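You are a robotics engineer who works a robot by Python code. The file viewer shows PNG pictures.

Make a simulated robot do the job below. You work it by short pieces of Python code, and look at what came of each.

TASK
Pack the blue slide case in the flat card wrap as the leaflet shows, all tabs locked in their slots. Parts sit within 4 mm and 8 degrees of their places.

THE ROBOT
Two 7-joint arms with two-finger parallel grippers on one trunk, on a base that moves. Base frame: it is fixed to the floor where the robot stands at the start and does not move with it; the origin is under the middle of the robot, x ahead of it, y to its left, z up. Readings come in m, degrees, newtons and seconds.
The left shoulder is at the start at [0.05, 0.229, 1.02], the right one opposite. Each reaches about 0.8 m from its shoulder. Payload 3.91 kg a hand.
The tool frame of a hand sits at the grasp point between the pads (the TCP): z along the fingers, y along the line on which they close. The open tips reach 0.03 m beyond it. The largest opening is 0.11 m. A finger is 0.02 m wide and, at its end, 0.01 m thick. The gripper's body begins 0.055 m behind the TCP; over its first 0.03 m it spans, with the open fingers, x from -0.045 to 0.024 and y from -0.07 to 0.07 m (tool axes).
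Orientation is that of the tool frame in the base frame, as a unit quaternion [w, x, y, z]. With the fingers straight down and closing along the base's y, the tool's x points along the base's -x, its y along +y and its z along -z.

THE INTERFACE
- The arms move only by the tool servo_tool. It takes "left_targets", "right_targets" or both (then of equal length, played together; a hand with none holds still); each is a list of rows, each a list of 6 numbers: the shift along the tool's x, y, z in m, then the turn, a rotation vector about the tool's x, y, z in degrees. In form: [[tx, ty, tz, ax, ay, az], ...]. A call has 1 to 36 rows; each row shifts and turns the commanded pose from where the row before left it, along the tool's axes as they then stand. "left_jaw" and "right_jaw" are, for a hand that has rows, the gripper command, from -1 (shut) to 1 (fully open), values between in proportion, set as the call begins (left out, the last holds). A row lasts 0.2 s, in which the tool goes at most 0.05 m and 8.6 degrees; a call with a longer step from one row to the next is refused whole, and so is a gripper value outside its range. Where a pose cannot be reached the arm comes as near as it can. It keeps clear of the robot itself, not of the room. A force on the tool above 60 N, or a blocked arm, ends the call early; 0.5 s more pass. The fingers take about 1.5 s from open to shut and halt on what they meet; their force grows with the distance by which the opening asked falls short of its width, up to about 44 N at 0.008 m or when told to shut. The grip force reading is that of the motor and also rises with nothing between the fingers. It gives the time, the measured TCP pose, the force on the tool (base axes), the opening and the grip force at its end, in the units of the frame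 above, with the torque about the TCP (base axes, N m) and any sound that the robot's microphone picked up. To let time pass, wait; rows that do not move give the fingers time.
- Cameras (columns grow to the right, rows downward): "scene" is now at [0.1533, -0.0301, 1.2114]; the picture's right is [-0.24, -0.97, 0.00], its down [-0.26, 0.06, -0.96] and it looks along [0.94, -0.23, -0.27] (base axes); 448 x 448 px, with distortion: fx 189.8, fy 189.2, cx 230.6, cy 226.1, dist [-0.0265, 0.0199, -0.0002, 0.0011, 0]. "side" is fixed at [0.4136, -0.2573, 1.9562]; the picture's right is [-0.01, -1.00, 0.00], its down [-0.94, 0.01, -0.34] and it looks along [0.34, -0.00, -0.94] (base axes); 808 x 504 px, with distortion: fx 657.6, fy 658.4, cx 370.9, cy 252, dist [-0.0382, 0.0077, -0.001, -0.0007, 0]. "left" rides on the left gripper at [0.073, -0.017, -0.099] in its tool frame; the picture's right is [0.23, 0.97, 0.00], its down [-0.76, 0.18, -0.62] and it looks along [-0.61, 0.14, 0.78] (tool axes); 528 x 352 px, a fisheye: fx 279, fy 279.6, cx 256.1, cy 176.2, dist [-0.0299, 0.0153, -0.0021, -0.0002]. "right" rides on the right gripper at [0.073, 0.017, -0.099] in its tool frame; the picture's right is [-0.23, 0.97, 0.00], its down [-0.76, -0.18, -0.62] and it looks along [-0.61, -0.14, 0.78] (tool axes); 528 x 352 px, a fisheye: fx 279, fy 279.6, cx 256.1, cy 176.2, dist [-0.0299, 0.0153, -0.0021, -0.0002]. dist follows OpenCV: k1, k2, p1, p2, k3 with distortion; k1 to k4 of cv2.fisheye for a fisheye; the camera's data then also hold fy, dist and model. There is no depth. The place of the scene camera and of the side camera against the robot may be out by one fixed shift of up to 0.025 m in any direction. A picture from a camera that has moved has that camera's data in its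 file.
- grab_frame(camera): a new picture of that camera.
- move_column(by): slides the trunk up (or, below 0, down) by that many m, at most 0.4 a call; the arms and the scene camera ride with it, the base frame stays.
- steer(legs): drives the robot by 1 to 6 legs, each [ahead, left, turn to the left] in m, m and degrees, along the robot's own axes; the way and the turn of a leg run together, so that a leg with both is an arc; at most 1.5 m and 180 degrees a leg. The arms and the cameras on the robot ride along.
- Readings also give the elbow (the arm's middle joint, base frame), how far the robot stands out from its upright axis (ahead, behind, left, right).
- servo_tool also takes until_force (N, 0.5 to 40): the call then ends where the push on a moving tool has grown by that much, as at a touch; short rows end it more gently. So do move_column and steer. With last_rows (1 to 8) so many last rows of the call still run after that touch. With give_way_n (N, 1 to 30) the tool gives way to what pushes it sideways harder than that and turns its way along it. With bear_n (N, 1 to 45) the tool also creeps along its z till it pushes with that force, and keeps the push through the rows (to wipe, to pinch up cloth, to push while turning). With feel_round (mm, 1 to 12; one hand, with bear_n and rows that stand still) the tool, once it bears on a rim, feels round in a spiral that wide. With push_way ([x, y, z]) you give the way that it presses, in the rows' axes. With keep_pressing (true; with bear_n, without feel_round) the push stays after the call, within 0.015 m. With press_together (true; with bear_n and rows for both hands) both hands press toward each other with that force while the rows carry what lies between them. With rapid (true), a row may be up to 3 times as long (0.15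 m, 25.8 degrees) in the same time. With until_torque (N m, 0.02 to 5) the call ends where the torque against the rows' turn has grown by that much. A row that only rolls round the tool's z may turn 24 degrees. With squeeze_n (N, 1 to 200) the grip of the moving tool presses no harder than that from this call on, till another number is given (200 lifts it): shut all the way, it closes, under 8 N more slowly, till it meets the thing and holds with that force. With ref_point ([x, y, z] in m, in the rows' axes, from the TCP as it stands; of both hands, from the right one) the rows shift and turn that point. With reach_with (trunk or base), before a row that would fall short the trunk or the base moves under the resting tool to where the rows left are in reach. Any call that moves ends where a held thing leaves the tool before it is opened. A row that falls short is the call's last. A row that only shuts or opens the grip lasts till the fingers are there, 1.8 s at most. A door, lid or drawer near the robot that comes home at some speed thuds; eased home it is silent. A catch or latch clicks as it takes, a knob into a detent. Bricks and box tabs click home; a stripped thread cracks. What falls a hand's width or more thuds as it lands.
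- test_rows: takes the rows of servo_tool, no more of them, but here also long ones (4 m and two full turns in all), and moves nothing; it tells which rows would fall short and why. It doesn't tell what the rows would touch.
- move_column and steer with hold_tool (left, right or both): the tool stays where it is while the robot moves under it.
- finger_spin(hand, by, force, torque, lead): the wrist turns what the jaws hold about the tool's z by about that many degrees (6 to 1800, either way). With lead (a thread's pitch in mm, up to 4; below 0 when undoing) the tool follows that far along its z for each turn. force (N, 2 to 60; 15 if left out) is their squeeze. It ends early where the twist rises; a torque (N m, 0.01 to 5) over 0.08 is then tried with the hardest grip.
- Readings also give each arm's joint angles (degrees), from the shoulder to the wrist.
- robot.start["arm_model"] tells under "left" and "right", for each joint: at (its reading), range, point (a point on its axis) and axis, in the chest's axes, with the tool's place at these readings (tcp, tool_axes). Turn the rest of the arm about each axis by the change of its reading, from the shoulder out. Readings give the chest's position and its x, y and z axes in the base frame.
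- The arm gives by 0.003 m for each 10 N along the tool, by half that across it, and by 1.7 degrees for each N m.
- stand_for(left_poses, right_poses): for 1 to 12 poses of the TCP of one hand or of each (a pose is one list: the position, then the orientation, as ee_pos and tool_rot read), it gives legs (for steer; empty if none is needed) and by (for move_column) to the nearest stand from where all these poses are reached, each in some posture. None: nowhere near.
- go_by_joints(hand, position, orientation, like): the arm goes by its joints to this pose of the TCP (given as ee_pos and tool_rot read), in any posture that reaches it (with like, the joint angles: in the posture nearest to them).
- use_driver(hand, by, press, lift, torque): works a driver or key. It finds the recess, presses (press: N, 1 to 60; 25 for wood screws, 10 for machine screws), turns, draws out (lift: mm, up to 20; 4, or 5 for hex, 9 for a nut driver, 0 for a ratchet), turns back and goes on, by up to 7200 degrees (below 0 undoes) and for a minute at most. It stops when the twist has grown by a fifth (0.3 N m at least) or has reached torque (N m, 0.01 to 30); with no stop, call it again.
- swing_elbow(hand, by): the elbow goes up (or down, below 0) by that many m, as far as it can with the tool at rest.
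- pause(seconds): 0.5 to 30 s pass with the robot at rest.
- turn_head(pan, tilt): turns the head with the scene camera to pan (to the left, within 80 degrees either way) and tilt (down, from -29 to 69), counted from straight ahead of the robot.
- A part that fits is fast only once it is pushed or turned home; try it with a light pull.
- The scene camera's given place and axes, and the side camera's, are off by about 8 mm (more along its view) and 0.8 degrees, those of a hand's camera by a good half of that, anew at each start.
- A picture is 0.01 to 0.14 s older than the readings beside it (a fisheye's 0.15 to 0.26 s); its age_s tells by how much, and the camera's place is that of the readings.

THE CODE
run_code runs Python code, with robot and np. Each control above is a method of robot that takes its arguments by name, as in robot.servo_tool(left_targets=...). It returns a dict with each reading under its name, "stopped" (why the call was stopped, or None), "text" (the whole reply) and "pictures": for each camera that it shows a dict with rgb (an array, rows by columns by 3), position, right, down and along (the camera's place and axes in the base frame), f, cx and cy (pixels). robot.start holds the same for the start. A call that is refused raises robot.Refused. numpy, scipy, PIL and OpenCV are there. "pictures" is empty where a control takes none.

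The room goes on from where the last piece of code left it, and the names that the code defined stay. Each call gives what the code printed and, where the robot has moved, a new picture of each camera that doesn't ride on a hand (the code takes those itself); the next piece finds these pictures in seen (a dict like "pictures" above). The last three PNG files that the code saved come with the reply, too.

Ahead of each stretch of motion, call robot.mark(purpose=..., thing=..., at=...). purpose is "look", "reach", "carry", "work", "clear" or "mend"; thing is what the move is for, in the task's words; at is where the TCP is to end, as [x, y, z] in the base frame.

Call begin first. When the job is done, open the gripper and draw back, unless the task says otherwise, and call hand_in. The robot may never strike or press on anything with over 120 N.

Request:
begin()

```text
The code runs in /workdir/runs/start0.
clock: 0.0
left_ee_pos: [0.3842, 0.1635, 1.1407]
left_tool_rot: [0.001, 0.0, 1.0, 0.001]
left_ft_force: [0.3, -0.6, 0.8]
left_torque: [-0.01, 0.02, 0.0]
left_finger_gap: 0.1101
left_grasp_force: 0.0
left_joint angles: [131.0, 35.9, -86.9, 89.8, -54.2, 115.2, -116.9]
left_elbow: [0.2463, 0.399, 1.1945]
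right_ee_pos: [0.3577, -0.213, 1.1664]
right_tool_rot: [0.0, 0.0, 1.0, 0.0]
right_ft_force: [-0.4, -0.4, 0.6]
right_torque: [-0.02, -0.02, 0.0]
right_finger_gap: 0.1101
right_grasp_force: 0.1
right_joint angles: [144.8, 42.1, -100.4, 91.0, -47.3, 115.2, -125.1]
right_elbow: [0.196, -0.4217, 1.2168]
trunk travel left (down, up): [-0.24, 0.263]
robot x, y, heading: [-0.0031, -0.0025, -0.1]
stands out: [0.428, 0.295, 0.458, 0.49]
chest position: [0.0002, -0.0007, 1.02]
chest axes: [[1.0, 0.0, 0.0], [0.0, 1.0, 0.0], [0.0, 0.0, 1.0]]
head pan, tilt: [-13.7, 15.7]
at 0 s; pictures: scene, side
```

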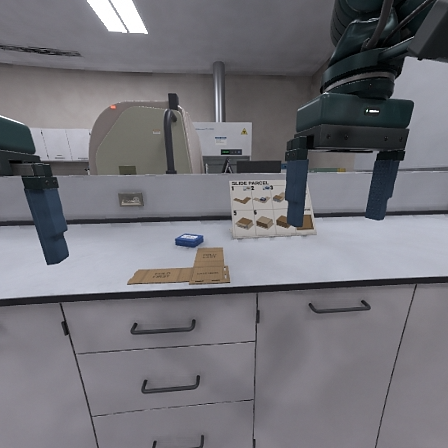

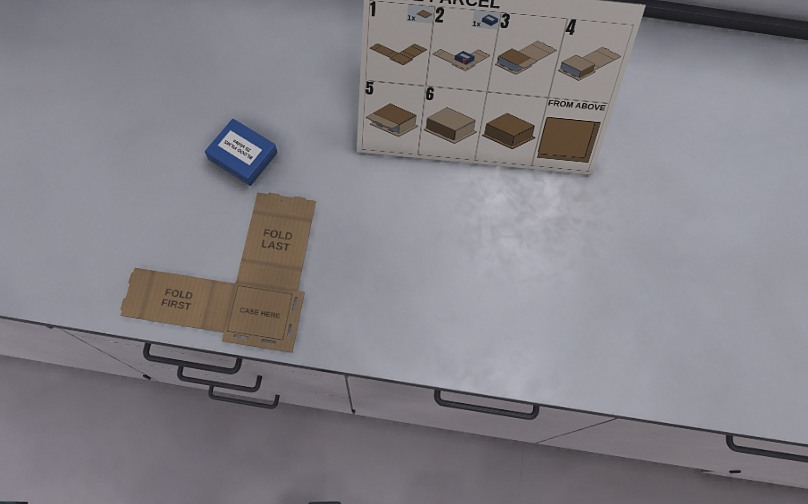

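```python
import cv2
from PIL import Image
S=robot.start
print(S.keys())
for k,p in S['pictures'].items():
    print(k,{a:b for a,b in p.items() if a!='rgb'})
def crop(p,box,s,name):
    im=Image.fromarray(p['rgb'] if isinstance(p,dict) else p).crop(box)
    im=im.resize((int(im.width*s),int(im.height*s)),Image.LANCZOS); im.save(name)
sd=S['pictures']['side']
crop(sd,(350,0,650,180),5,'leaf.png')
crop(sd,(110,110,330,360),5,'wrap.png')
crop(S['pictures']['scene'],(110,160,330,300),6,'sc.png')
print(S['arm_model'])
```

```text
dict_keys(['stopped', 'text', 'clock', 'left_ee_pos', 'left_tool_rot', 'left_ft_force', 'left_torque', 'left_finger_gap', 'left_grasp_force', 'left_joint angles', 'left_elbow', 'right_ee_pos', 'right_tool_rot', 'right_ft_force', 'right_torque', 'right_finger_gap', 'right_grasp_force', 'right_joint angles', 'right_elbow', 'trunk travel left (down, up)', 'robot x, y, heading', 'stands out', 'chest position', 'chest axes', 'head pan, tilt', 'pictures', 'arm_model'])
scene {'position': array([ 0.1533, -0.0301,  1.2114]), 'right': array([-0.2361, -0.9717,  0.    ]), 'down': array([-0.2626,  0.0638, -0.9628]), 'along': array([ 0.9356, -0.2273, -0.2702]), 'f': 189.8, 'cx': 230.6, 'cy': 226.1, 'fy': 189.2, 'dist': array([-0.0265,  0.0199, -0.0002,  0.0011,  0.    ]), 'model': 'radial', 'age_s': 0.032}
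right {'position': array([ 0.2834, -0.1964,  1.2648]), 'right': array([ 2.281e-01,  9.737e-01, -3.000e-04]), 'down': array([ 0.7605, -0.1779,  0.6245]), 'along': array([ 0.608 , -0.1427, -0.7811]), 'f': 279.0, 'cx': 256.1, 'cy': 176.2, 'fy': 279.6, 'dist': array([-0.0299,  0.0153, -0.0021, -0.0002]), 'model': 'fisheye', 'age_s': 0.186}
left {'position': array([0.3087, 0.1467, 1.2397]), 'right': array([-0.2286,  0.9735,  0.    ]), 'down': array([0.7595, 0.1783, 0.6255]), 'along': array([ 0.609 ,  0.143 , -0.7802]), 'f': 279.0, 'cx': 256.1, 'cy': 176.2, 'fy': 279.6, 'dist': array([-0.0299,  0.0153, -0.0021, -0.0002]), 'model': 'fisheye', 'age_s': 0.208}
side {'position': array([ 0.4136, -0.2573,  1.9562]), 'right': array([-0.0096, -1.    ,  0.    ]), 'down': array([-0.9415,  0.0091, -0.3369]), 'along': array([ 0.3369, -0.0032, -0.9415]), 'f': 657.6, 'cx': 370.9, 'cy': 252.0, 'fy': 658.4, 'dist': array([-0.0382,  0.0077, -0.001 , -0.0007,  0.    ]), 'model': 'radial', 'age_s': 0.047}
{'left': {'at': [130.96, 35.89, -86.91, 89.82, -54.24, 115.16, -116.86], 'range': [[-66.0, 170.0], [-23.0, 147.0], [-147.0, 147.0], [2.0, 144.0], [-164.0, 164.0], [-115.0, 115.0], [-172.0, 172.0]], 'point': [[0.05, 0.1646, 0.0], [0.05, 0.229, 0.0], [0.1069, 0.2835, 0.0494], [0.2478, 0.3946, 0.1731], [0.2992, 0.3289, 0.2246], [0.3826, 0.1642, 0.3116], [0.3827, 0.1642, 0.2566]], 'axis': [[0.0, -1.0, 0.0], [-0.6556, 0.0, 0.7551], [-0.6117, -0.5863, -0.5311], [0.6785, -0.0437, -0.7333], [-0.4086, 0.8071, -0.4262], [0.8919, 0.4523, 0.0014], [-0.0017, 0.0004, 1.0]], 'slides': [False, False, False, False, False, False, False], 'tcp': [0.3829, 0.1641, 0.1216], 'tool_axes': [[-1.0, -0.0006, -0.0017], [-0.0006, 1.0, -0.0004], [0.0017, -0.0004, -1.0]]}, 'right': {'at': [144.81, 42.13, -100.37, 90.97, -47.33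, 115.16, -125.07], 'range': [[-66.0, 170.0], [-23.0, 147.0], [-147.0, 147.0], [2.0, 144.0], [-164.0, 164.0], [-115.0, 115.0], [-172.0, 172.0]], 'point': [[0.05, -0.1646, 0.0], [0.05, -0.229, 0.0], [0.0898, -0.2914, 0.0564], [0.1931, -0.4223, 0.1966], [0.2517, -0.3644, 0.2497], [0.3578, -0.2133, 0.3364], [0.3578, -0.2133, 0.2814]], 'axis': [[0.0, -1.0, 0.0], [0.8172, 0.0, -0.5763], [0.4274, -0.6708, 0.6061], [-0.7343, 0.1335, 0.6655], [0.52, 0.7408, 0.4252], [-0.8185, 0.5745, 0.0], [0.0, 0.0, -1.0]], 'slides': [False, False, False, False, False, False, False], 'tcp': [0.3578, -0.2133, 0.1464], 'tool_axes': [[-1.0, 0.0, 0.0], [0.0, 1.0, 0.0], [0.0, 0.0, -1.0]]}}
at 0 s; pictures: leaf.png, wrap.png, sc.png
```

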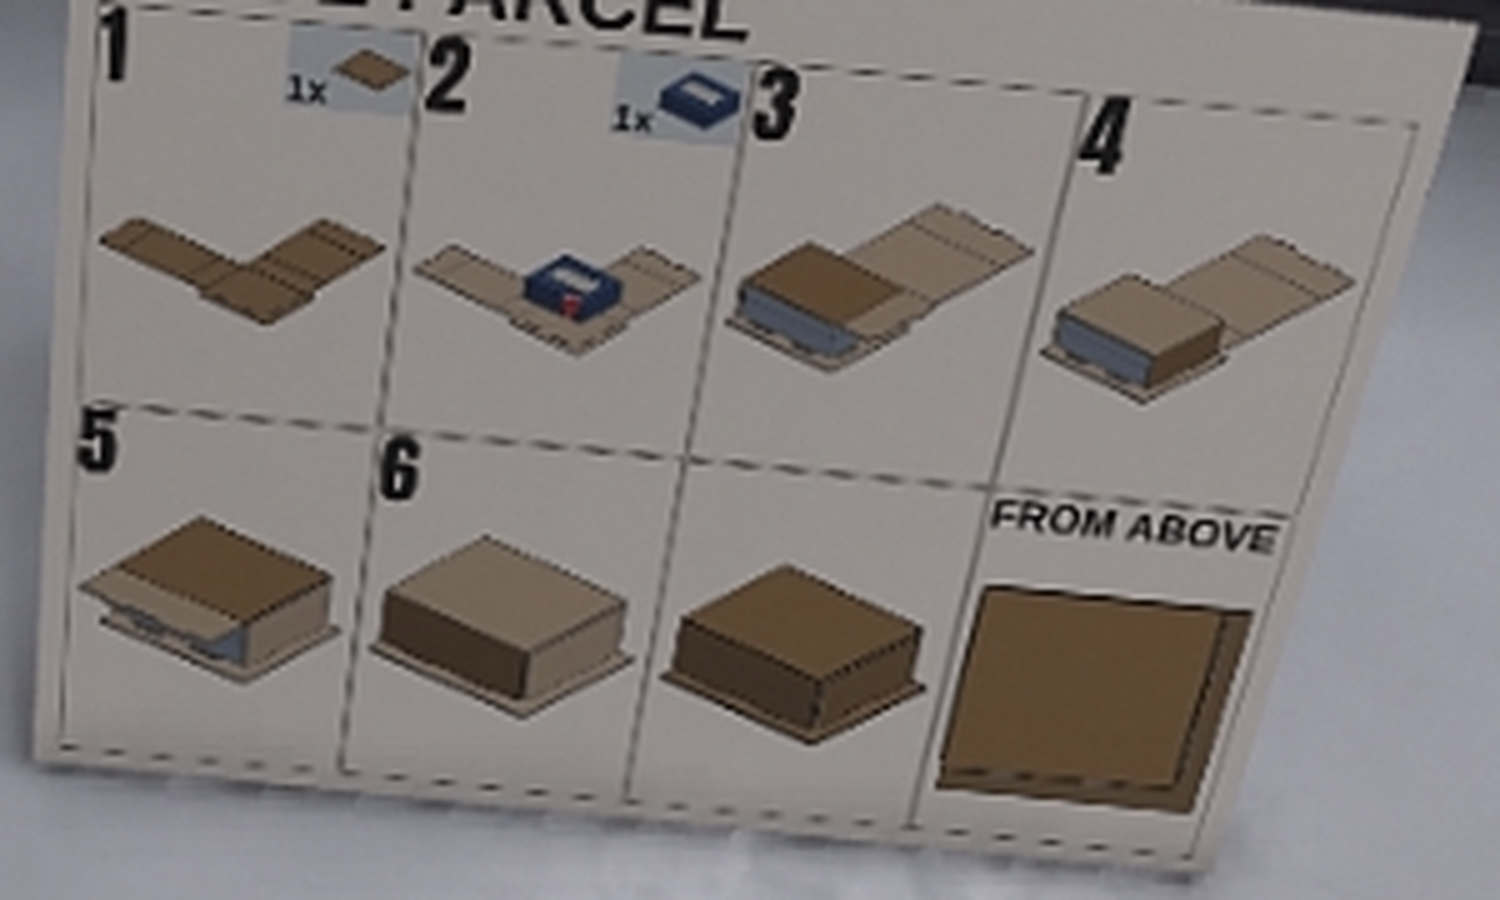

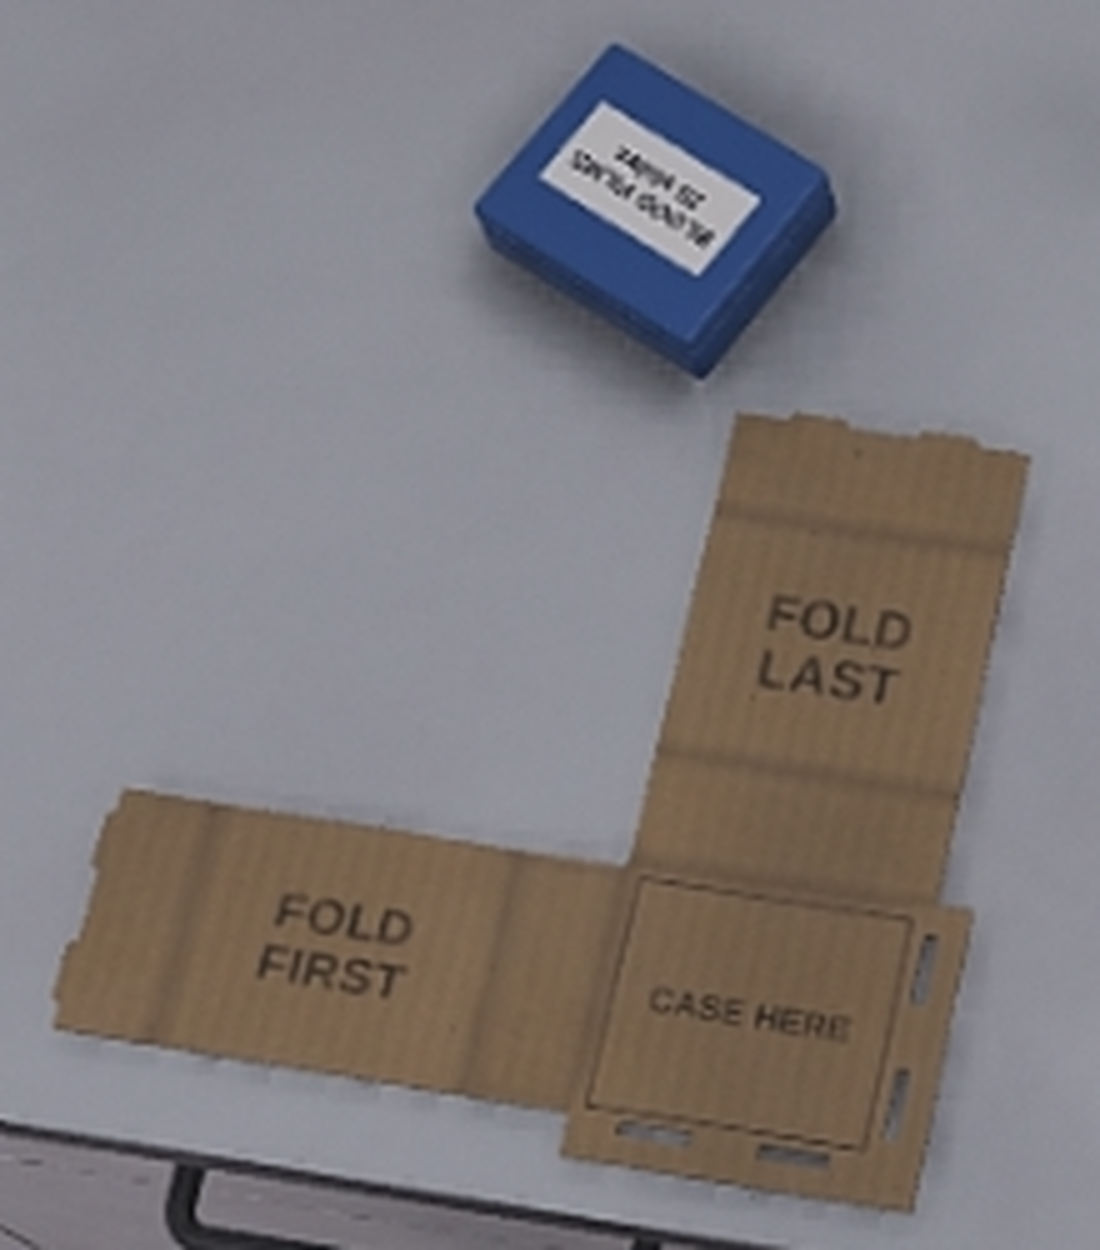

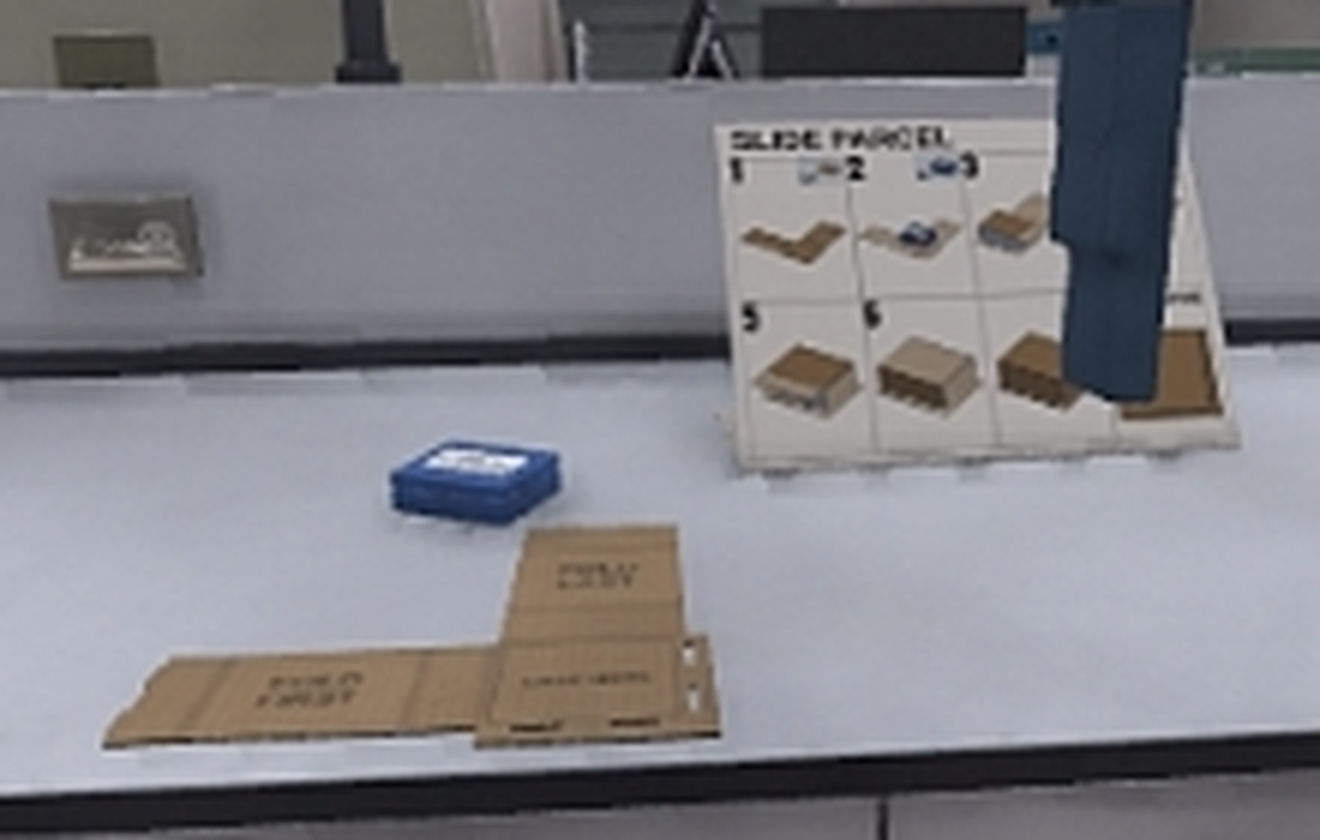

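```python
from scipy.spatial.transform import Rotation as Rot
from scipy.optimize import least_squares
np.set_printoptions(precision=4,suppress=True,linewidth=160)
def Kmat(p): return np.array([[p['f'],0,p['cx']],[0,p.get('fy',p['f']),p['cy']],[0,0,1.]])
def camR(p): return np.array([p['right'],p['down'],p['along']]).T
def ray(p,uv):
    pts=np.array(uv,float).reshape(1,1,2)
    if p['model']=='fisheye': n=cv2.fisheye.undistortPoints(pts,Kmat(p),np.array(p['dist'],float))[0,0]
    else: n=cv2.undistortPoints(pts,Kmat(p),np.array(p['dist'],float))[0,0]
    d=camR(p)@np.array([n[0],n[1],1]); return np.array(p['position'],float),d/np.linalg.norm(d)
def proj(p,X):
    X=np.atleast_2d(np.array(X,float)); Xc=(X-p['position'])@camR(p)
    if p['model']=='fisheye':
        r=np.hypot(Xc[:,0],Xc[:,1]); th=np.arctan2(r,Xc[:,2]); k=p['dist']
        thd=th*(1+k[0]*th**2+k[1]*th**4+k[2]*th**6+k[3]*th**8)
        s=thd/np.maximum(r,1e-9)
        return np.c_[p['f']*Xc[:,0]*s+p['cx'],p['fy']*Xc[:,1]*s+p['cy']]
    return cv2.projectPoints(Xc.reshape(-1,1,3),np.zeros(3),np.zeros(3),Kmat(p),np.array(p['dist'],float))[0].reshape(-1,2)
def onz(p,uv,z):
    o,d=ray(p,uv); return o+d*(z-o[2])/d[2]
def tri(*obs):
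    A=np.zeros((3,3));b=np.zeros(3);R=[]
    for p,uv in obs:
        o,d=ray(p,uv);M=np.eye(3)-np.outer(d,d);A+=M;b+=M@o;R.append((M,o))
    X=np.linalg.solve(A,b); return X,[round(float(np.linalg.norm(M@(X-o))),4) for M,o in R]
def uc(box,s,uv): return ((uv[0]+.5)/s+box[0]-.5,(uv[1]+.5)/s+box[1]-.5)
sc=S['pictures']['scene']
pairs={'baseNR':((914,1210),(720,732)),'baseNL':((561,1155),(476,740)),'baseFR':((973,910),(707,635)),'inner':((630,864),(500,645)),
'f1N':((54,1028),(103,742)),'f1F':((125,789),(170,659)),'f2L':((737,412),(527,529)),'f2R':((1030,457),(677,525)),
'caseL':((474,210),(391,473)),'caseN':((694,343),(510,485)),'caseR':((826,176),(560,449)),'caseF':((613,42),(450,441)),'caseNb':((703,380),(510,523))}
for k,(a,b) in pairs.items():
    print(k,*tri((sd,uc((110,110),5,a)),(sc,uc((110,160),6,b))))
crop(S['pictures']['left'],(0,0,528,352),2,'l.png');crop(S['pictures']['right'],(0,0,528,352),2,'r.png')
```

```text
baseNR [ 0.6176 -0.1367  0.9139] [0.0032, 0.0032]
baseNL [ 0.6366 -0.0232  0.9145] [0.0037, 0.0037]
baseFR [ 0.7177 -0.153   0.9124] [0.0031, 0.0031]
inner [ 0.7352 -0.0391  0.9113] [0.0037, 0.0037]
f1N [0.6817 0.1487 0.91  ] [0.0026, 0.0026]
f1F [0.7647 0.1356 0.9083] [0.0019, 0.0019]
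f2L [ 0.8991 -0.0664  0.9126] [0.0031, 0.0031]
f2R [ 0.8805 -0.1687  0.9132] [0.0029, 0.0029]
caseL [0.9657 0.0249 0.9384] [0.0027, 0.0027]
caseN [ 0.9115 -0.0564  0.9416] [0.0037, 0.0037]
caseR [ 0.9739 -0.0983  0.9446] [0.0026, 0.0026]
caseF [ 1.0323 -0.0185  0.9385] [0.0017, 0.0017]
caseNb [ 0.9108 -0.0548  0.9137] [0.0038, 0.0038]
at 0 s; pictures: l.png, r.png
```

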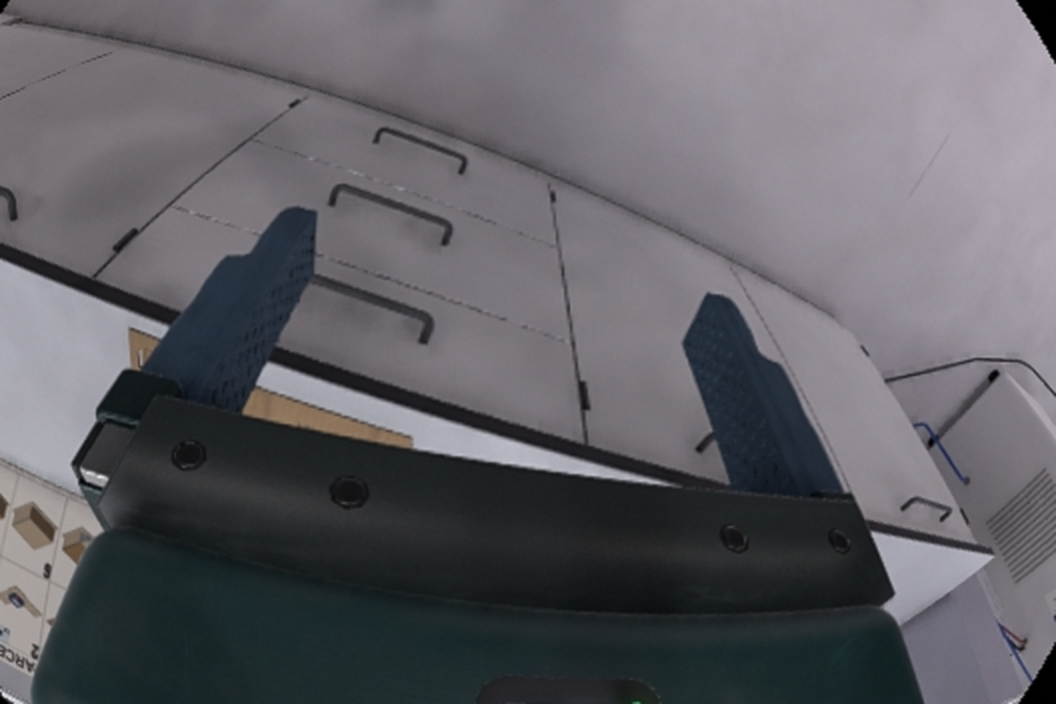

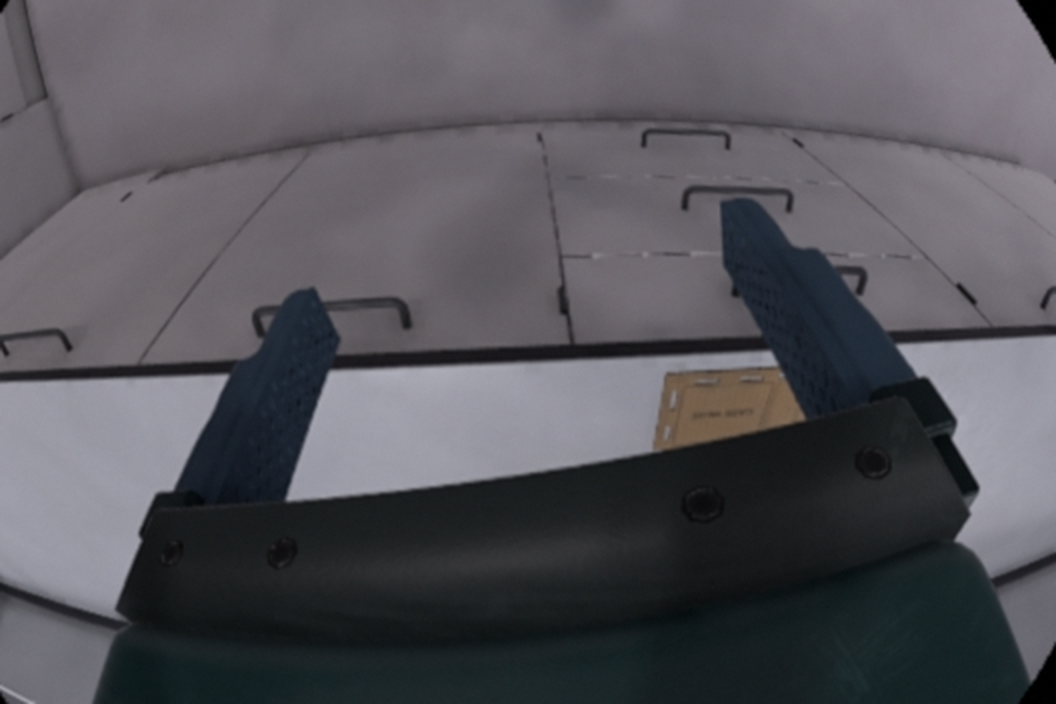

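```python
def avg(cam,n=6):
    ps=[robot.grab_frame(camera=cam)['pictures'][cam] for _ in range(n)]
    p=dict(ps[-1]); p['rgb']=np.mean([q['rgb'].astype(float) for q in ps],0).round().astype(np.uint8); return p
def rect(p,O,U,V,ur,vr,ppm=4000,name=None,grid=0.01):
    # picture: right = U, up = V
    us=np.arange(ur[0],ur[1],1/ppm); vs=np.arange(vr[1],vr[0],-1/ppm)
    uu,vv=np.meshgrid(us,vs); X=O+uu.reshape(-1,1)*U+vv.reshape(-1,1)*V
    q=proj(p,X).astype(np.float32)
    im=cv2.remap(p['rgb'],q[:,0].reshape(uu.shape),q[:,1].reshape(uu.shape),cv2.INTER_CUBIC)
    im=np.ascontiguousarray(im)
    if grid:
        for u in np.arange(np.ceil(ur[0]/grid),ur[1]/grid):
            x=int(round((u*grid-ur[0])*ppm))
            cv2.putText(im,str(int(round(u*grid*1000))),(x-10,12),0,0.35,(255,255,0),1)
            for v in np.arange(np.ceil(vr[0]/grid),vr[1]/grid):
                y=int(round((vr[1]-v*grid)*ppm)); cv2.circle(im,(x,y),1,(255,0,0),-1)
        for v in np.arange(np.ceil(vr[0]/grid),vr[1]/grid):
            y=int(round((vr[1]-v*grid)*ppm)); cv2.putText(im,str(int(round(v*grid*1000))),(0,y+4),0,0.35,(255,255,0),1)
    if name: Image.fromarray(im).save(name)
    return im
sd0=avg('side'); sc0=avg('scene')
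z0=0.912
a=onz(sd,uc((110,110),5,(630,864)),z0); b=onz(sd,uc((110,110),5,(737,412)),z0); c=onz(sd,uc((110,110),5,(125,789)),z0)
print(a,np.degrees(np.arctan2(*(b-a)[[1,0]])),np.degrees(np.arctan2(*(a-c)[[1,0]])))
th=np.radians(-9.5); V=np.array([np.cos(th),np.sin(th),0]); U=np.array([np.sin(th),-np.cos(th),0])
rect(sd0,a,U,V,(-0.2,0.14),(-0.15,0.2),4000,'top.png')
rect(sd0,a+[0,0,0.03],U,V,(-0.15,0.08),(0.12,0.34),4000,'case.png')
crop(sc0,(120,225,240,295),12,'sc.png')
for uv in [(0,316),(400,381),(807,443)]: print(onz(sd,uv,0.91))
print(robot.grab_frame(camera='side')['text'])
```

```text
[ 0.7358 -0.0356  0.912 ] -9.533101319105604 -99.15507959107966
[0.6814 0.3523 0.91  ]
[ 0.571  -0.3048  0.91  ]
[ 0.465  -0.9381  0.91  ]
taken
at 0 s; pictures: top.png, case.png, sc.png
```

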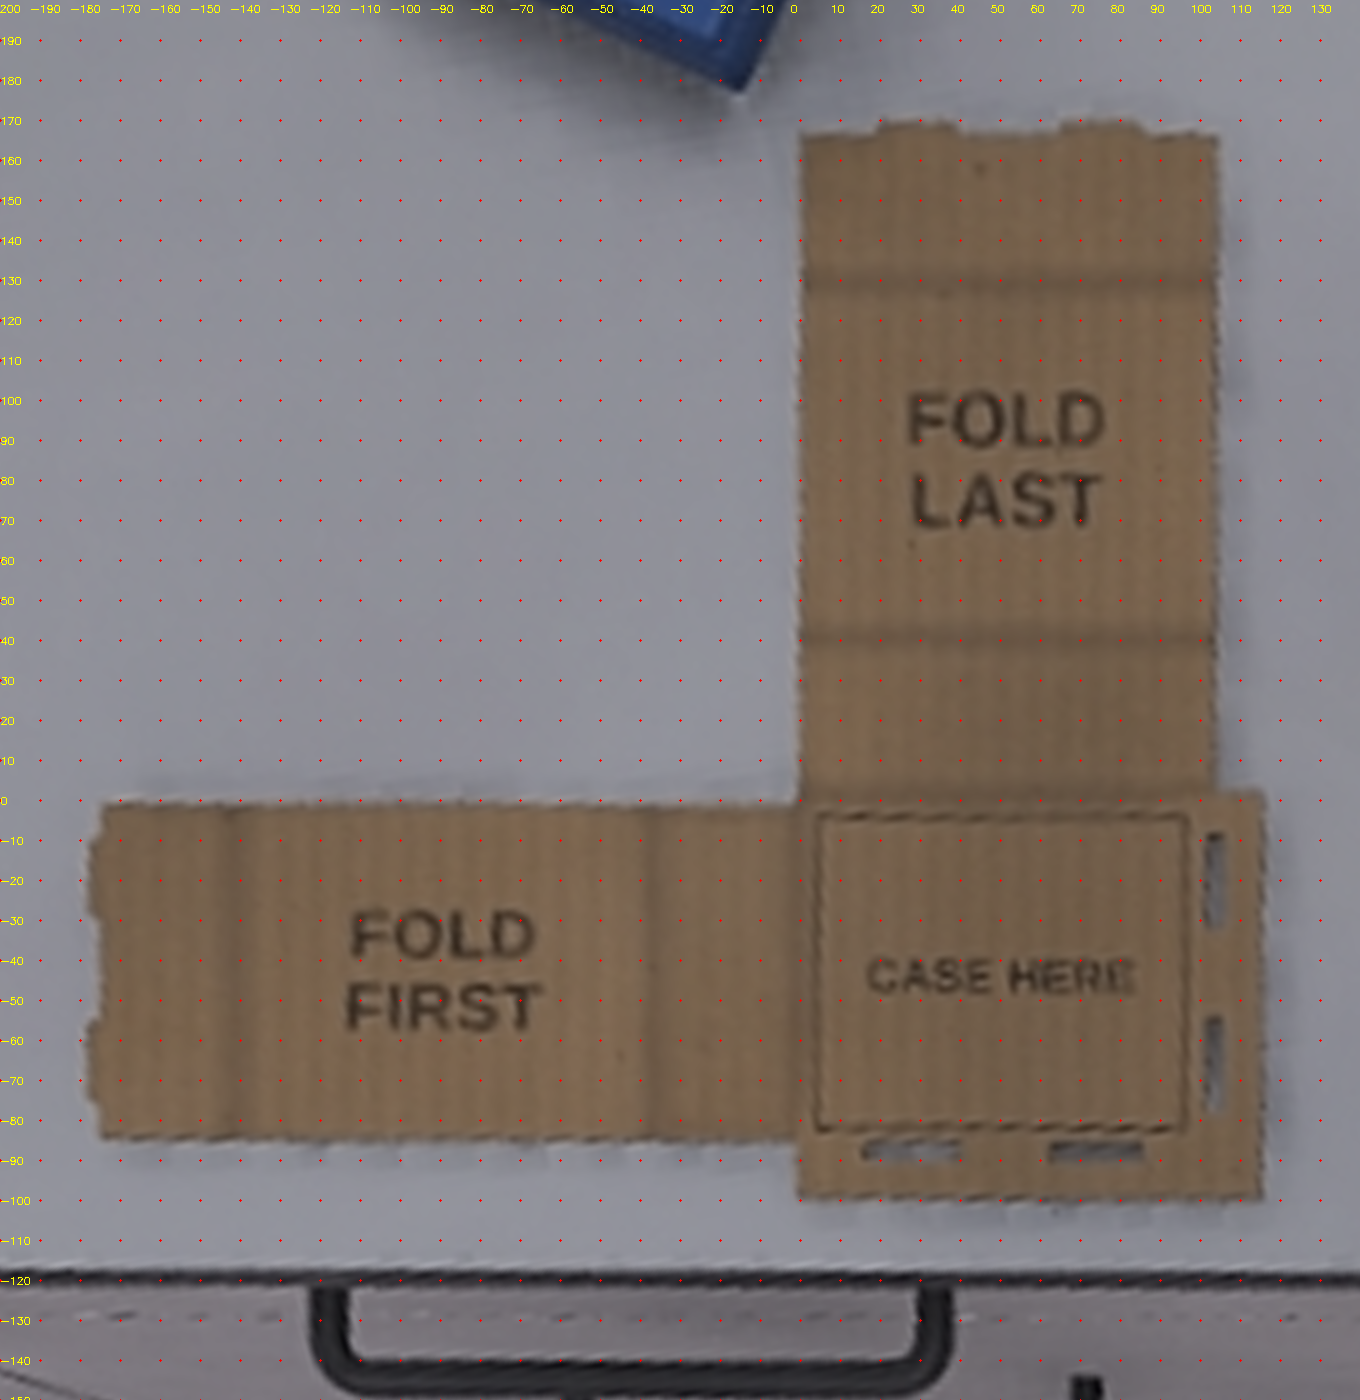

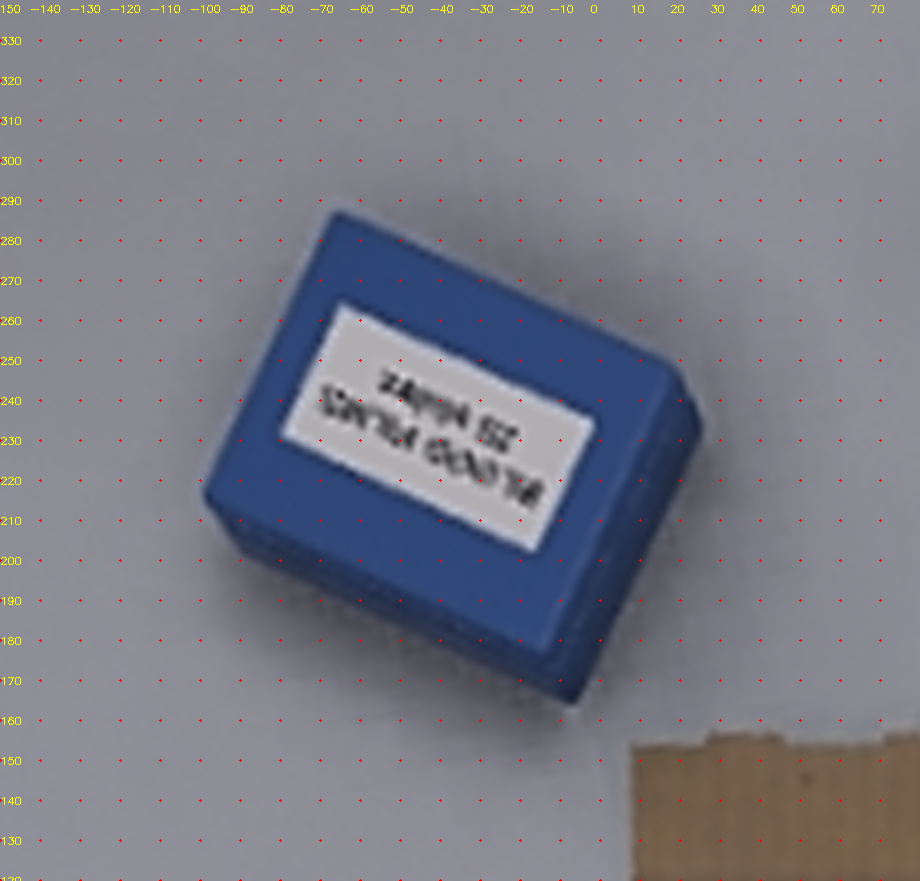

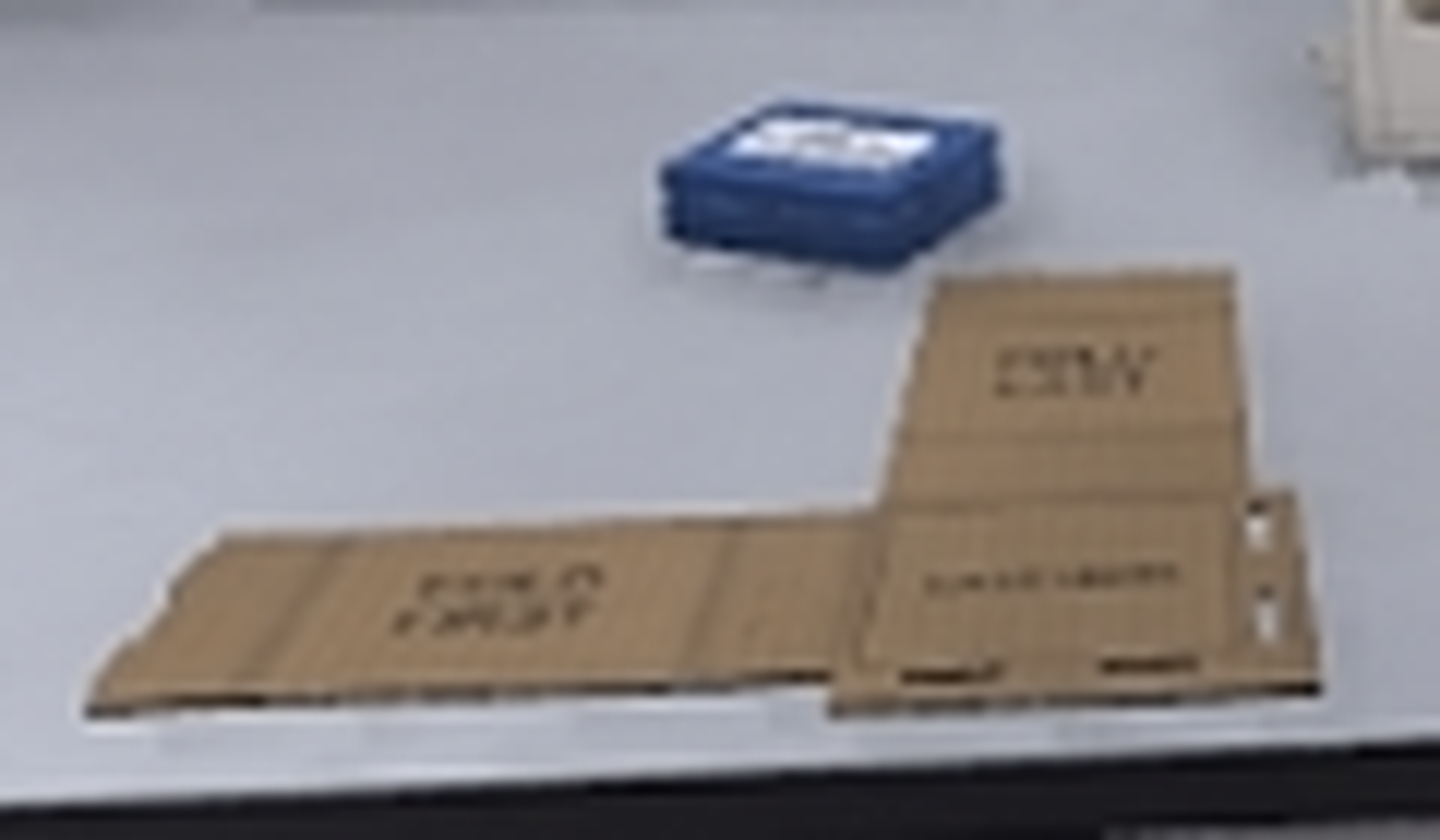

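```python
AM=S['arm_model']
def fk(h,q):
    m=AM[h]; R=np.eye(3); t=np.zeros(3); pts=[]
    for i in range(7):
        ax=np.array(m['axis'][i],float); ax/=np.linalg.norm(ax); p=np.array(m['point'][i])
        pts.append(R@p+t)
        Ri=Rot.from_rotvec(ax*np.radians(q[i]-m['at'][i])).as_matrix()
        t=t+R@(p-Ri@p); R=R@Ri
    return R@np.array(m['tcp'])+t, R@np.array(m['tool_axes']).T, np.array(pts)
def ik(h,p,R,q0,w=0.002):
    rg=np.array(AM[h]['range']); mid=rg.mean(1); half=(rg[:,1]-rg[:,0])/2
    def f(q):
        a,b,_=fk(h,q)
        return np.r_[(a-p)*10,Rot.from_matrix(b@R.T).as_rotvec()*2,w*10*((q-mid)/half)**3]
    r=least_squares(f,np.clip(q0,rg[:,0]+.5,rg[:,1]-.5),bounds=(rg[:,0],rg[:,1]),max_nfev=80)
    a,b,pts=fk(h,r.x)
    return r.x,np.linalg.norm(a-p),np.degrees(Rot.from_matrix(b@R.T).magnitude()),pts
def rx(a): return Rot.from_euler('x',a,degrees=True).as_matrix()
def ry(a): return Rot.from_euler('y',a,degrees=True).as_matrix()
def rz(a): return Rot.from_euler('z',a,degrees=True).as_matrix()
# wrap frame: u right, v ahead, z up. tool straight down with its camera (tool x) towards heading a (deg from +u)
def down(a): return rz(a)@np.diag([1.,-1,-1])
def tip(p,R,off=(0,0,30)): return np.array(p,float)-R@np.array(off,float),R
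keys={'left':[('pick',tip((-40,232,20),rz(-25)@rx(40)@down(90),(0,0,15))),('place',tip((51,-43,23),rx(40)@down(90),(0,0,15))),
 ('take1',tip((-45,-43,85),ry(-45)@down(90),(0,30,30))),('V1',tip((40,-43,40),ry(-25)@down(90),(0,20,30))),
 ('take2',tip((45,45,85),rx(-10)@ry(-55)@down(0),(0,30,30))),('V2',tip((45,-40,43),rx(-22)@ry(-25)@down(0),(0,20,30)))],
 'right':[('g1',tip((-125,-43,0),down(180))),('up1',tip((-40,-43,112),ry(80)@down(180))),('e1',tip((130,-43,50),ry(40)@down(90),(0,19,30))),('V1',tip((105,-43,12),ry(45)@down(90),(0,19,30))),
 ('g2',tip((52,115,0),down(90))),('up2',tip((52,40,100),rx(75)@down(90))),('V2',tip((52,-89,12),rx(45)@down(180),(0,19,30))),('V2b',tip((52,-89,12),rx(45)@down(0),(0,19,30)))]}
W2C=np.array([[0,1,0],[-1,0,0],[0,0,1.]])
for D,uc0,H in [(0.37,0.02,1.22),(0.37,0.02,1.28),(0.37,-0.03,1.25)]:
    print('D',D,uc0,H)
    for h in keys:
        q=np.array([40,30,0,70,0,40,0.])
        for n,(p,R) in keys[h]:
            pc=W2C@(p/1000-np.array([uc0,-0.118-D,H-0.91]))
            q,e,ea,pts=ik(h,pc,W2C@R,q)
            print(h,n,q.round(0),round(e,4),round(ea,1),'elbow',(pts[3]+[0,0,H]).round(2))
crop(sd0,(425,5,505,80),14,'leaf.png')
```

```text
D 0.37 0.02 1.22
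left pick [  77.   11.  -90.   46. -108.   40.   16.] 0.0 0.0 elbow [0.35 0.27 1.15]
left place [  88.    6. -113.  108. -138.   82.  114.] 0.0 0.0 elbow [0.36 0.24 1.2 ]
left take1 [ 63.  52. -72. 104. -74.  58.  41.] 0.0 0.0 elbow [0.24 0.46 1.13]
left V1 [ 77.  30. -88.  99. -92.  64.  67.] 0.0 0.0 elbow [0.32 0.37 1.16]
left take2 [ 72.  21. -76.  59. -56.  64. -62.] 0.0 0.0 elbow [0.33 0.32 1.13]
left V2 [ 80.  16. -91.  69. -65.  76. -37.] 0.0 0.0 elbow [0.35 0.3  1.17]
right g1 [ 24. -23. -43.  87. 164. 106. -49.] 0.0539 20.1 elbow [ 0.18 -0.1   0.97]
right up1 [ -6. -23. -39. 126. 164.  73. -32.] 0.075 55.5 elbow [ 0.04 -0.1   0.94]
right e1 [ 20. -23.  -1. 113. 164. 115.   3.] 0.0334 35.2 elbow [ 0.17 -0.11  0.96]
right V1 [ 18. -23.  -3. 110. 164. 115.   4.] 0.0196 38.5 elbow [ 0.16 -0.11  0.95]
right g2 [ 63. -23.   9.  35. 162.  98.  14.] 0.0 0.0 elbow [ 0.31 -0.11  1.11]
right up2 [ 15.   4. -44. 114. 141.  68.  46.] 0.0 0.0 elbow [ 0.15 -0.23  0.92]
right V2 [ -7.  -4. -43. 127. 145.  86. -59.] 0.0 0.0 elbow [ 0.03 -0.19  0.91]
right V2b [ -2.  -9. -40. 126. 147.  90. 115.] 0.0 0.0 elbow [ 0.05 -0.17  0.92]
D 0.37 0.02 1.28
left pick [  71.    6.  -90.   35. -106.   33.    9.] 0.0 0.0 elbow [0.34 0.24 1.18]
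left place [  79.    6. -115.  102. -147.   80.  114.] 0.0 0.0 elbow [0.35 0.24 1.21]
left take1 [ 55.  49. -71. 100. -78.  55.  35.] 0.0 0.0 elbow [0.23 0.45 1.16]
left V1 [ 69.  28. -88.  95. -99.  61.  64.] 0.0 0.0 elbow [0.31 0.36 1.18]
left take2 [ 66.  18. -75.  53. -57.  64. -69.] 0.0 0.0 elbow [0.33 0.3  1.16]
left V2 [ 73.  14. -90.  64. -70.  74. -42.] 0.0 0.0 elbow [0.34 0.29 1.19]
right g1 [ 21. -23. -41.  80. 164.  99. -48.] 0.0467 17.7 elbow [ 0.16 -0.1   1.02]
right up1 [ -9. -23. -36. 120. 164.  68. -36.] 0.0726 56.9 elbow [ 0.02 -0.1   1.  ]
right e1 [ 49. -23.  50.  66. 164. 115. -24.] 0.0977 7.0 elbow [ 0.28 -0.12  1.1 ]
right V1 [ 50. -23.  60.  60. 164. 115. -29.] 0.0774 11.4 elbow [ 0.28 -0.12  1.1 ]
right g2 [ 64. -23.  19.  23. 153.  86.  14.] 0.0 0.0 elbow [ 0.32 -0.11  1.17]
right up2 [ 12.   6. -46. 107. 136.  61.  55.] 0.0 0.0 elbow [ 0.13 -0.25  0.98]
right V2 [ -9.   1. -43. 119. 146.  76. -51.] 0.0 0.0 elbow [ 0.01 -0.22  0.97]
right V2b [ -7.  -5. -39. 119. 147.  78. 121.] 0.0 0.0 elbow [ 0.03 -0.19  0.97]
D 0.37 -0.03 1.25
left pick [  74.    0.  -91.   32. -107.   36.   14.] 0.0 0.0 elbow [0.35 0.21 1.16]
left place [  82.   -3. -112.   96. -140.   82.  113.] 0.0 0.0 elbow [0.35 0.2  1.2 ]
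left take1 [ 61.  44. -74. 102. -82.  54.  46.] 0.0 0.0 elbow [0.26 0.43 1.14]
left V1 [ 74.  21. -90.  93. -97.  62.  70.] 0.0 0.0 elbow [0.34 0.32 1.17]
left take2 [ 70.  12. -76.  52. -58.  61. -63.] 0.0 0.0 elbow [0.34 0.28 1.15]
left V2 [ 76.   7. -90.  60. -68.  75. -38.] 0.0 0.0 elbow [0.35 0.25 1.18]
right g1 [ 23. -23. -35.  85. 164. 109. -55.] 0.034 13.3 elbow [ 0.17 -0.1   1.  ]
right up1 [ -8. -23. -34. 129. 164.  79. -40.] 0.0804 59.4 elbow [ 0.03 -0.1   0.97]
right e1 [ 47. -23.  48.  78. 164. 115. -26.] 0.1033 7.2 elbow [ 0.27 -0.12  1.06]
right V1 [ 49. -23.  59.  70. 164. 115. -31.] 0.0906 2.7 elbow [ 0.28 -0.12  1.07]
right g2 [ 58. -23.  21.  41. 150.  96.   4.] 0.0 0.0 elbow [ 0.3  -0.11  1.11]
right up2 [ 10.  12. -40. 117. 144.  61.  48.] 0.0 0.0 elbow [ 0.12 -0.28  0.95]
right V2 [-12.   3. -36. 129. 152.  79. -60.] 0.0 0.0 elbow [ 0.   -0.24  0.94]
right V2b [ -8.  -3. -32. 129. 153.  82. 112.] 0.0 0.0 elbow [ 0.02 -0.2   0.94]
at 0 s; pictures: leaf.png
```

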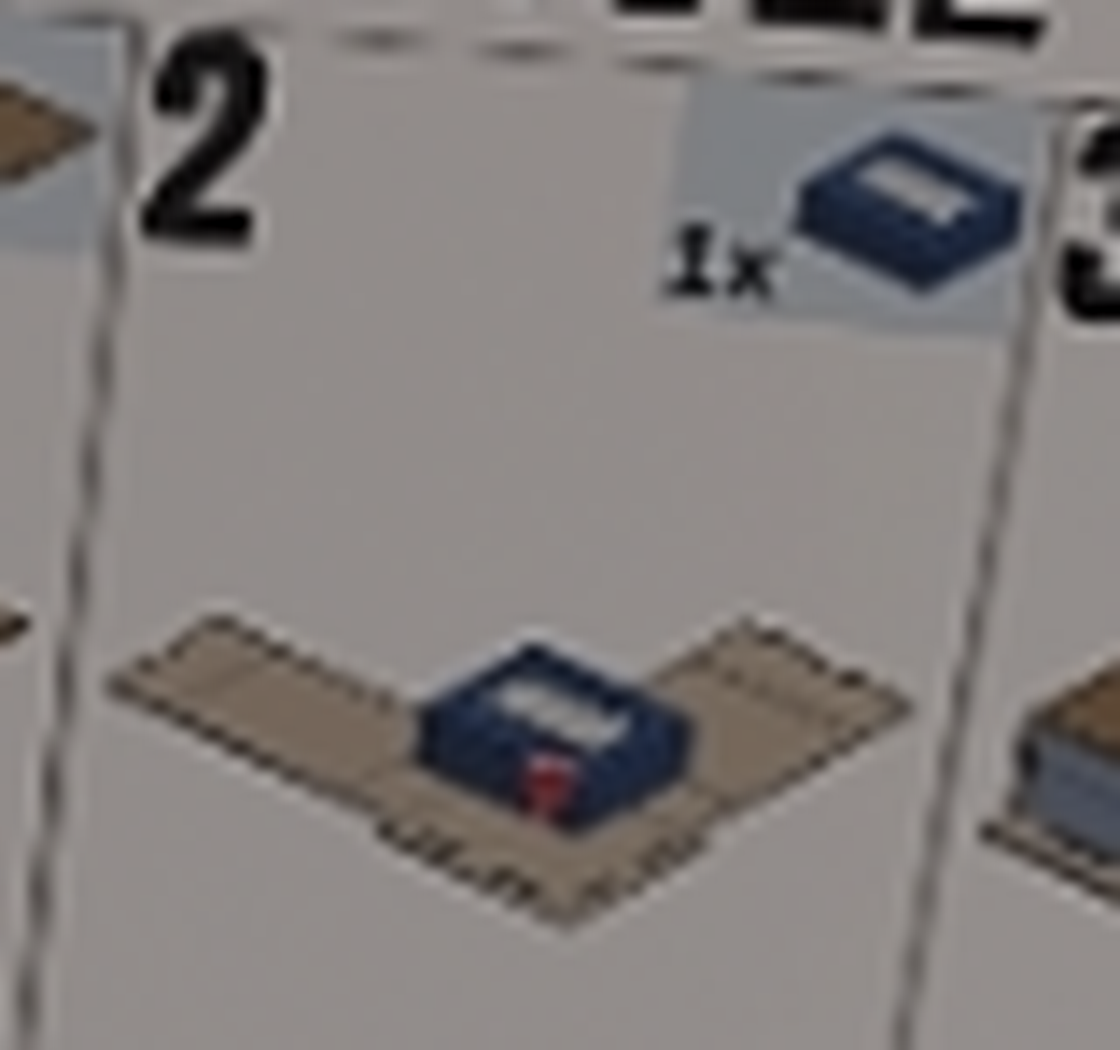

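```python
for h in AM:
    for q in ([0,0,0,0,0,0,0],[0,0,0,90,0,0,0],[0,0,0,90,0,45,0],[0,30,0,0,0,0,0]):
        p,R,pts=fk(h,q); print(h,q,p.round(3),'x',R[:,0].round(2),'z',R[:,2].round(2),'elbow',pts[3].round(3))
```

```text
left [0, 0, 0, 0, 0, 0, 0] [ 0.05   0.229 -0.8  ] x [-1. -0. -0.] z [ 0.  0. -1.] elbow [ 0.07   0.229 -0.31 ]
left [0, 0, 0, 90, 0, 0, 0] [ 0.56   0.229 -0.33 ] x [ 0.  0. -1.] z [1. 0. 0.] elbow [ 0.07   0.229 -0.31 ]
left [0, 0, 0, 90, 0, 45, 0] [ 0.504  0.229 -0.196] x [ 0.71  0.   -0.71] z [ 0.71 -0.    0.71] elbow [ 0.07   0.229 -0.31 ]
left [0, 30, 0, 0, 0, 0, 0] [ 0.05   0.629 -0.693] x [-1.  0. -0.] z [ 0.    0.5  -0.87] elbow [ 0.07   0.384 -0.269]
right [0, 0, 0, 0, 0, 0, 0] [ 0.05  -0.229 -0.8  ] x [-1.  0. -0.] z [ 0. -0. -1.] elbow [ 0.07  -0.229 -0.31 ]
right [0, 0, 0, 90, 0, 0, 0] [ 0.56  -0.229 -0.33 ] x [ 0.  0. -1.] z [ 1. -0.  0.] elbow [ 0.07  -0.229 -0.31 ]
right [0, 0, 0, 90, 0, 45, 0] [ 0.504 -0.229 -0.196] x [ 0.71 -0.   -0.71] z [ 0.71 -0.    0.71] elbow [ 0.07  -0.229 -0.31 ]
right [0, 30, 0, 0, 0, 0, 0] [ 0.05  -0.629 -0.693] x [-1.  0. -0.] z [ 0.   -0.5  -0.87] elbow [ 0.07  -0.384 -0.268]
at 0 s; pictures: none, as the robot has not moved
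```

```python
for D,uc0,H in [(0.37,0.02,1.25),(0.39,0.0,1.25)]:
    print('D',D,uc0,H)
    for h in keys:
        for n,(p,R) in keys[h]:
            pc=W2C@(p/1000-np.array([uc0,-0.118-D,H-0.91]))
            q,e,ea,pts=ik(h,pc,W2C@R,np.array([70,30,-80,80,-80,70,0.]))
            print(h,n,q.round(0),round(e,4),round(ea,1),'elbow',(pts[3]+[0,0,H]).round(2),'wrist',(pts[5]+[0,0,H]).round(2))
O_w=a.copy(); O_w[2]=0.909; RW=np.array([U,V,[0,0,1]]).T
def quat(R): x=Rot.from_matrix(R).as_quat(); return [x[3],x[0],x[1],x[2]]
def unq(q): return Rot.from_quat([q[1],q[2],q[3],q[0]]).as_matrix()
def w2b(p,R): return O_w+RW@np.array(p,float)/1000, RW@R
def pl(pR): p,R=w2b(*pR); return [float(x) for x in list(p)+quat(R)]
r=robot.stand_for(left_poses=[pl(k[1]) for k in keys['left']],right_poses=[pl(k[1]) for k in keys['right']])
print(r['text'])
```

```text
D 0.37 0.02 1.25
left pick [  74.    9.  -90.   41. -108.   37.   13.] 0.0 0.0 elbow [0.35 0.26 1.16] wrist [0.6  0.12 1.09]
left place [  83.    6. -114.  105. -143.   81.  114.] 0.0 0.0 elbow [0.36 0.24 1.21] wrist [ 0.31 -0.03  1.09]
left take1 [ 59.  50. -72. 102. -76.  56.  38.] 0.0 0.0 elbow [0.23 0.46 1.15] wrist [0.44 0.24 1.13]
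left V1 [ 73.  29. -88.  98. -96.  63.  66.] 0.0 0.0 elbow [0.32 0.36 1.17] wrist [0.44 0.09 1.14]
left take2 [ 69.  19. -75.  57. -57.  64. -65.] 0.0 0.0 elbow [0.33 0.31 1.15] wrist [0.58 0.16 1.11]
left V2 [ 77.  15. -91.  67. -67.  75. -39.] 0.0 0.0 elbow [0.35 0.29 1.18] wrist [0.54 0.07 1.13]
right g1 [ 78. -15. -97.  56. -98.  80. -18.] 0.0 0.0 elbow [ 0.34 -0.13  1.18] wrist [0.44 0.14 1.13]
right up1 [ 41.  31. -58.  94. -60.  43. -73.] 0.0 0.0 elbow [ 0.24 -0.38  1.05] wrist [ 0.44 -0.16  1.06]
right e1 [ 62.  51. -74. 103. -79.  59.  42.] 0.0 0.0 elbow [ 0.24 -0.46  1.16] wrist [ 0.45 -0.24  1.14]
right V1 [ 55.  47. -72.  99. -80.  54.  36.] 0.0 0.0 elbow [ 0.24 -0.44  1.12] wrist [ 0.45 -0.23  1.09]
right g2 [ 79.  -4. -93.  30. -94.  79.  35.] 0.0 0.0 elbow [ 0.35 -0.19  1.19] wrist [ 0.6  -0.03  1.13]
right up2 [ 101.    1. -139.  111. -164.   90.  142.] 0.0 0.0 elbow [ 0.36 -0.22  1.3 ] wrist [ 0.32 -0.03  1.07]
right V2 [  88.    7. -129.  123. -152.   89.   45.] 0.0 0.0 elbow [ 0.36 -0.25  1.23] wrist [ 0.23 -0.03  1.06]
right V2b [  51.   24.  -82.  122. -164.   99.  172.] 0.0107 7.5 elbow [ 0.28 -0.33  1.07] wrist [ 0.28 -0.04  1.11]
D 0.39 0.0 1.25
left pick [ 73.  -3. -87.  20. -98.  36.  -3.] 0.0001 0.0 elbow [0.35 0.19 1.16] wrist [0.62 0.1  1.09]
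left place [  83.    3. -112.   98. -142.   79.  110.] 0.0 0.0 elbow [0.36 0.23 1.2 ] wrist [ 0.33 -0.05  1.09]
left take1 [ 61.  46. -73.  98. -76.  56.  38.] 0.0 0.0 elbow [0.26 0.44 1.14] wrist [0.46 0.22 1.13]
left V1 [ 74.  24. -88.  91. -94.  63.  64.] 0.0 0.0 elbow [0.33 0.34 1.17] wrist [0.46 0.07 1.14]
left take2 [ 71.  12. -76.  45. -55.  66. -69.] 0.0 0.0 elbow [0.34 0.28 1.15] wrist [0.6  0.14 1.11]
left V2 [ 77.   9. -90.  57. -66.  77. -43.] 0.0 0.0 elbow [0.35 0.26 1.18] wrist [0.56 0.05 1.13]
right g1 [ 78. -12. -97.  55. -97.  80. -21.] 0.0 0.0 elbow [ 0.34 -0.14  1.19] wrist [0.46 0.12 1.13]
right up1 [ 42.  32. -56.  90. -56.  47. -76.] 0.0 0.0 elbow [ 0.24 -0.38  1.06] wrist [ 0.46 -0.18  1.06]
right e1 [ 64.  51. -74.  98. -76.  60.  36.] 0.0 0.0 elbow [ 0.24 -0.46  1.16] wrist [ 0.46 -0.26  1.14]
right V1 [ 56.  47. -72.  94. -75.  56.  31.] 0.0 0.0 elbow [ 0.24 -0.44  1.13] wrist [ 0.46 -0.25  1.09]
right g2 [ 78. -11. -89.  12. -95.  79.  24.] 0.0005 0.1 elbow [ 0.34 -0.15  1.19] wrist [ 0.62 -0.05  1.13]
right up2 [ 105.    1. -144.  110. -164.   85.  145.] 0.0 0.0 elbow [ 0.35 -0.22  1.31] wrist [ 0.34 -0.05  1.07]
right V2 [  87.   14. -128.  123. -156.   86.   39.] 0.0 0.0 elbow [ 0.35 -0.29  1.22] wrist [ 0.25 -0.05  1.06]
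right V2b [  52.   28.  -82.  122. -164.   95.  172.] 0.0081 5.8 elbow [ 0.28 -0.35  1.08] wrist [ 0.3  -0.06  1.11]
legs: [[0.3, 0.0, 0.0], [0.0, 0.0, -15.0]]
by: 0.1
at 0 s; pictures: scene, side
```

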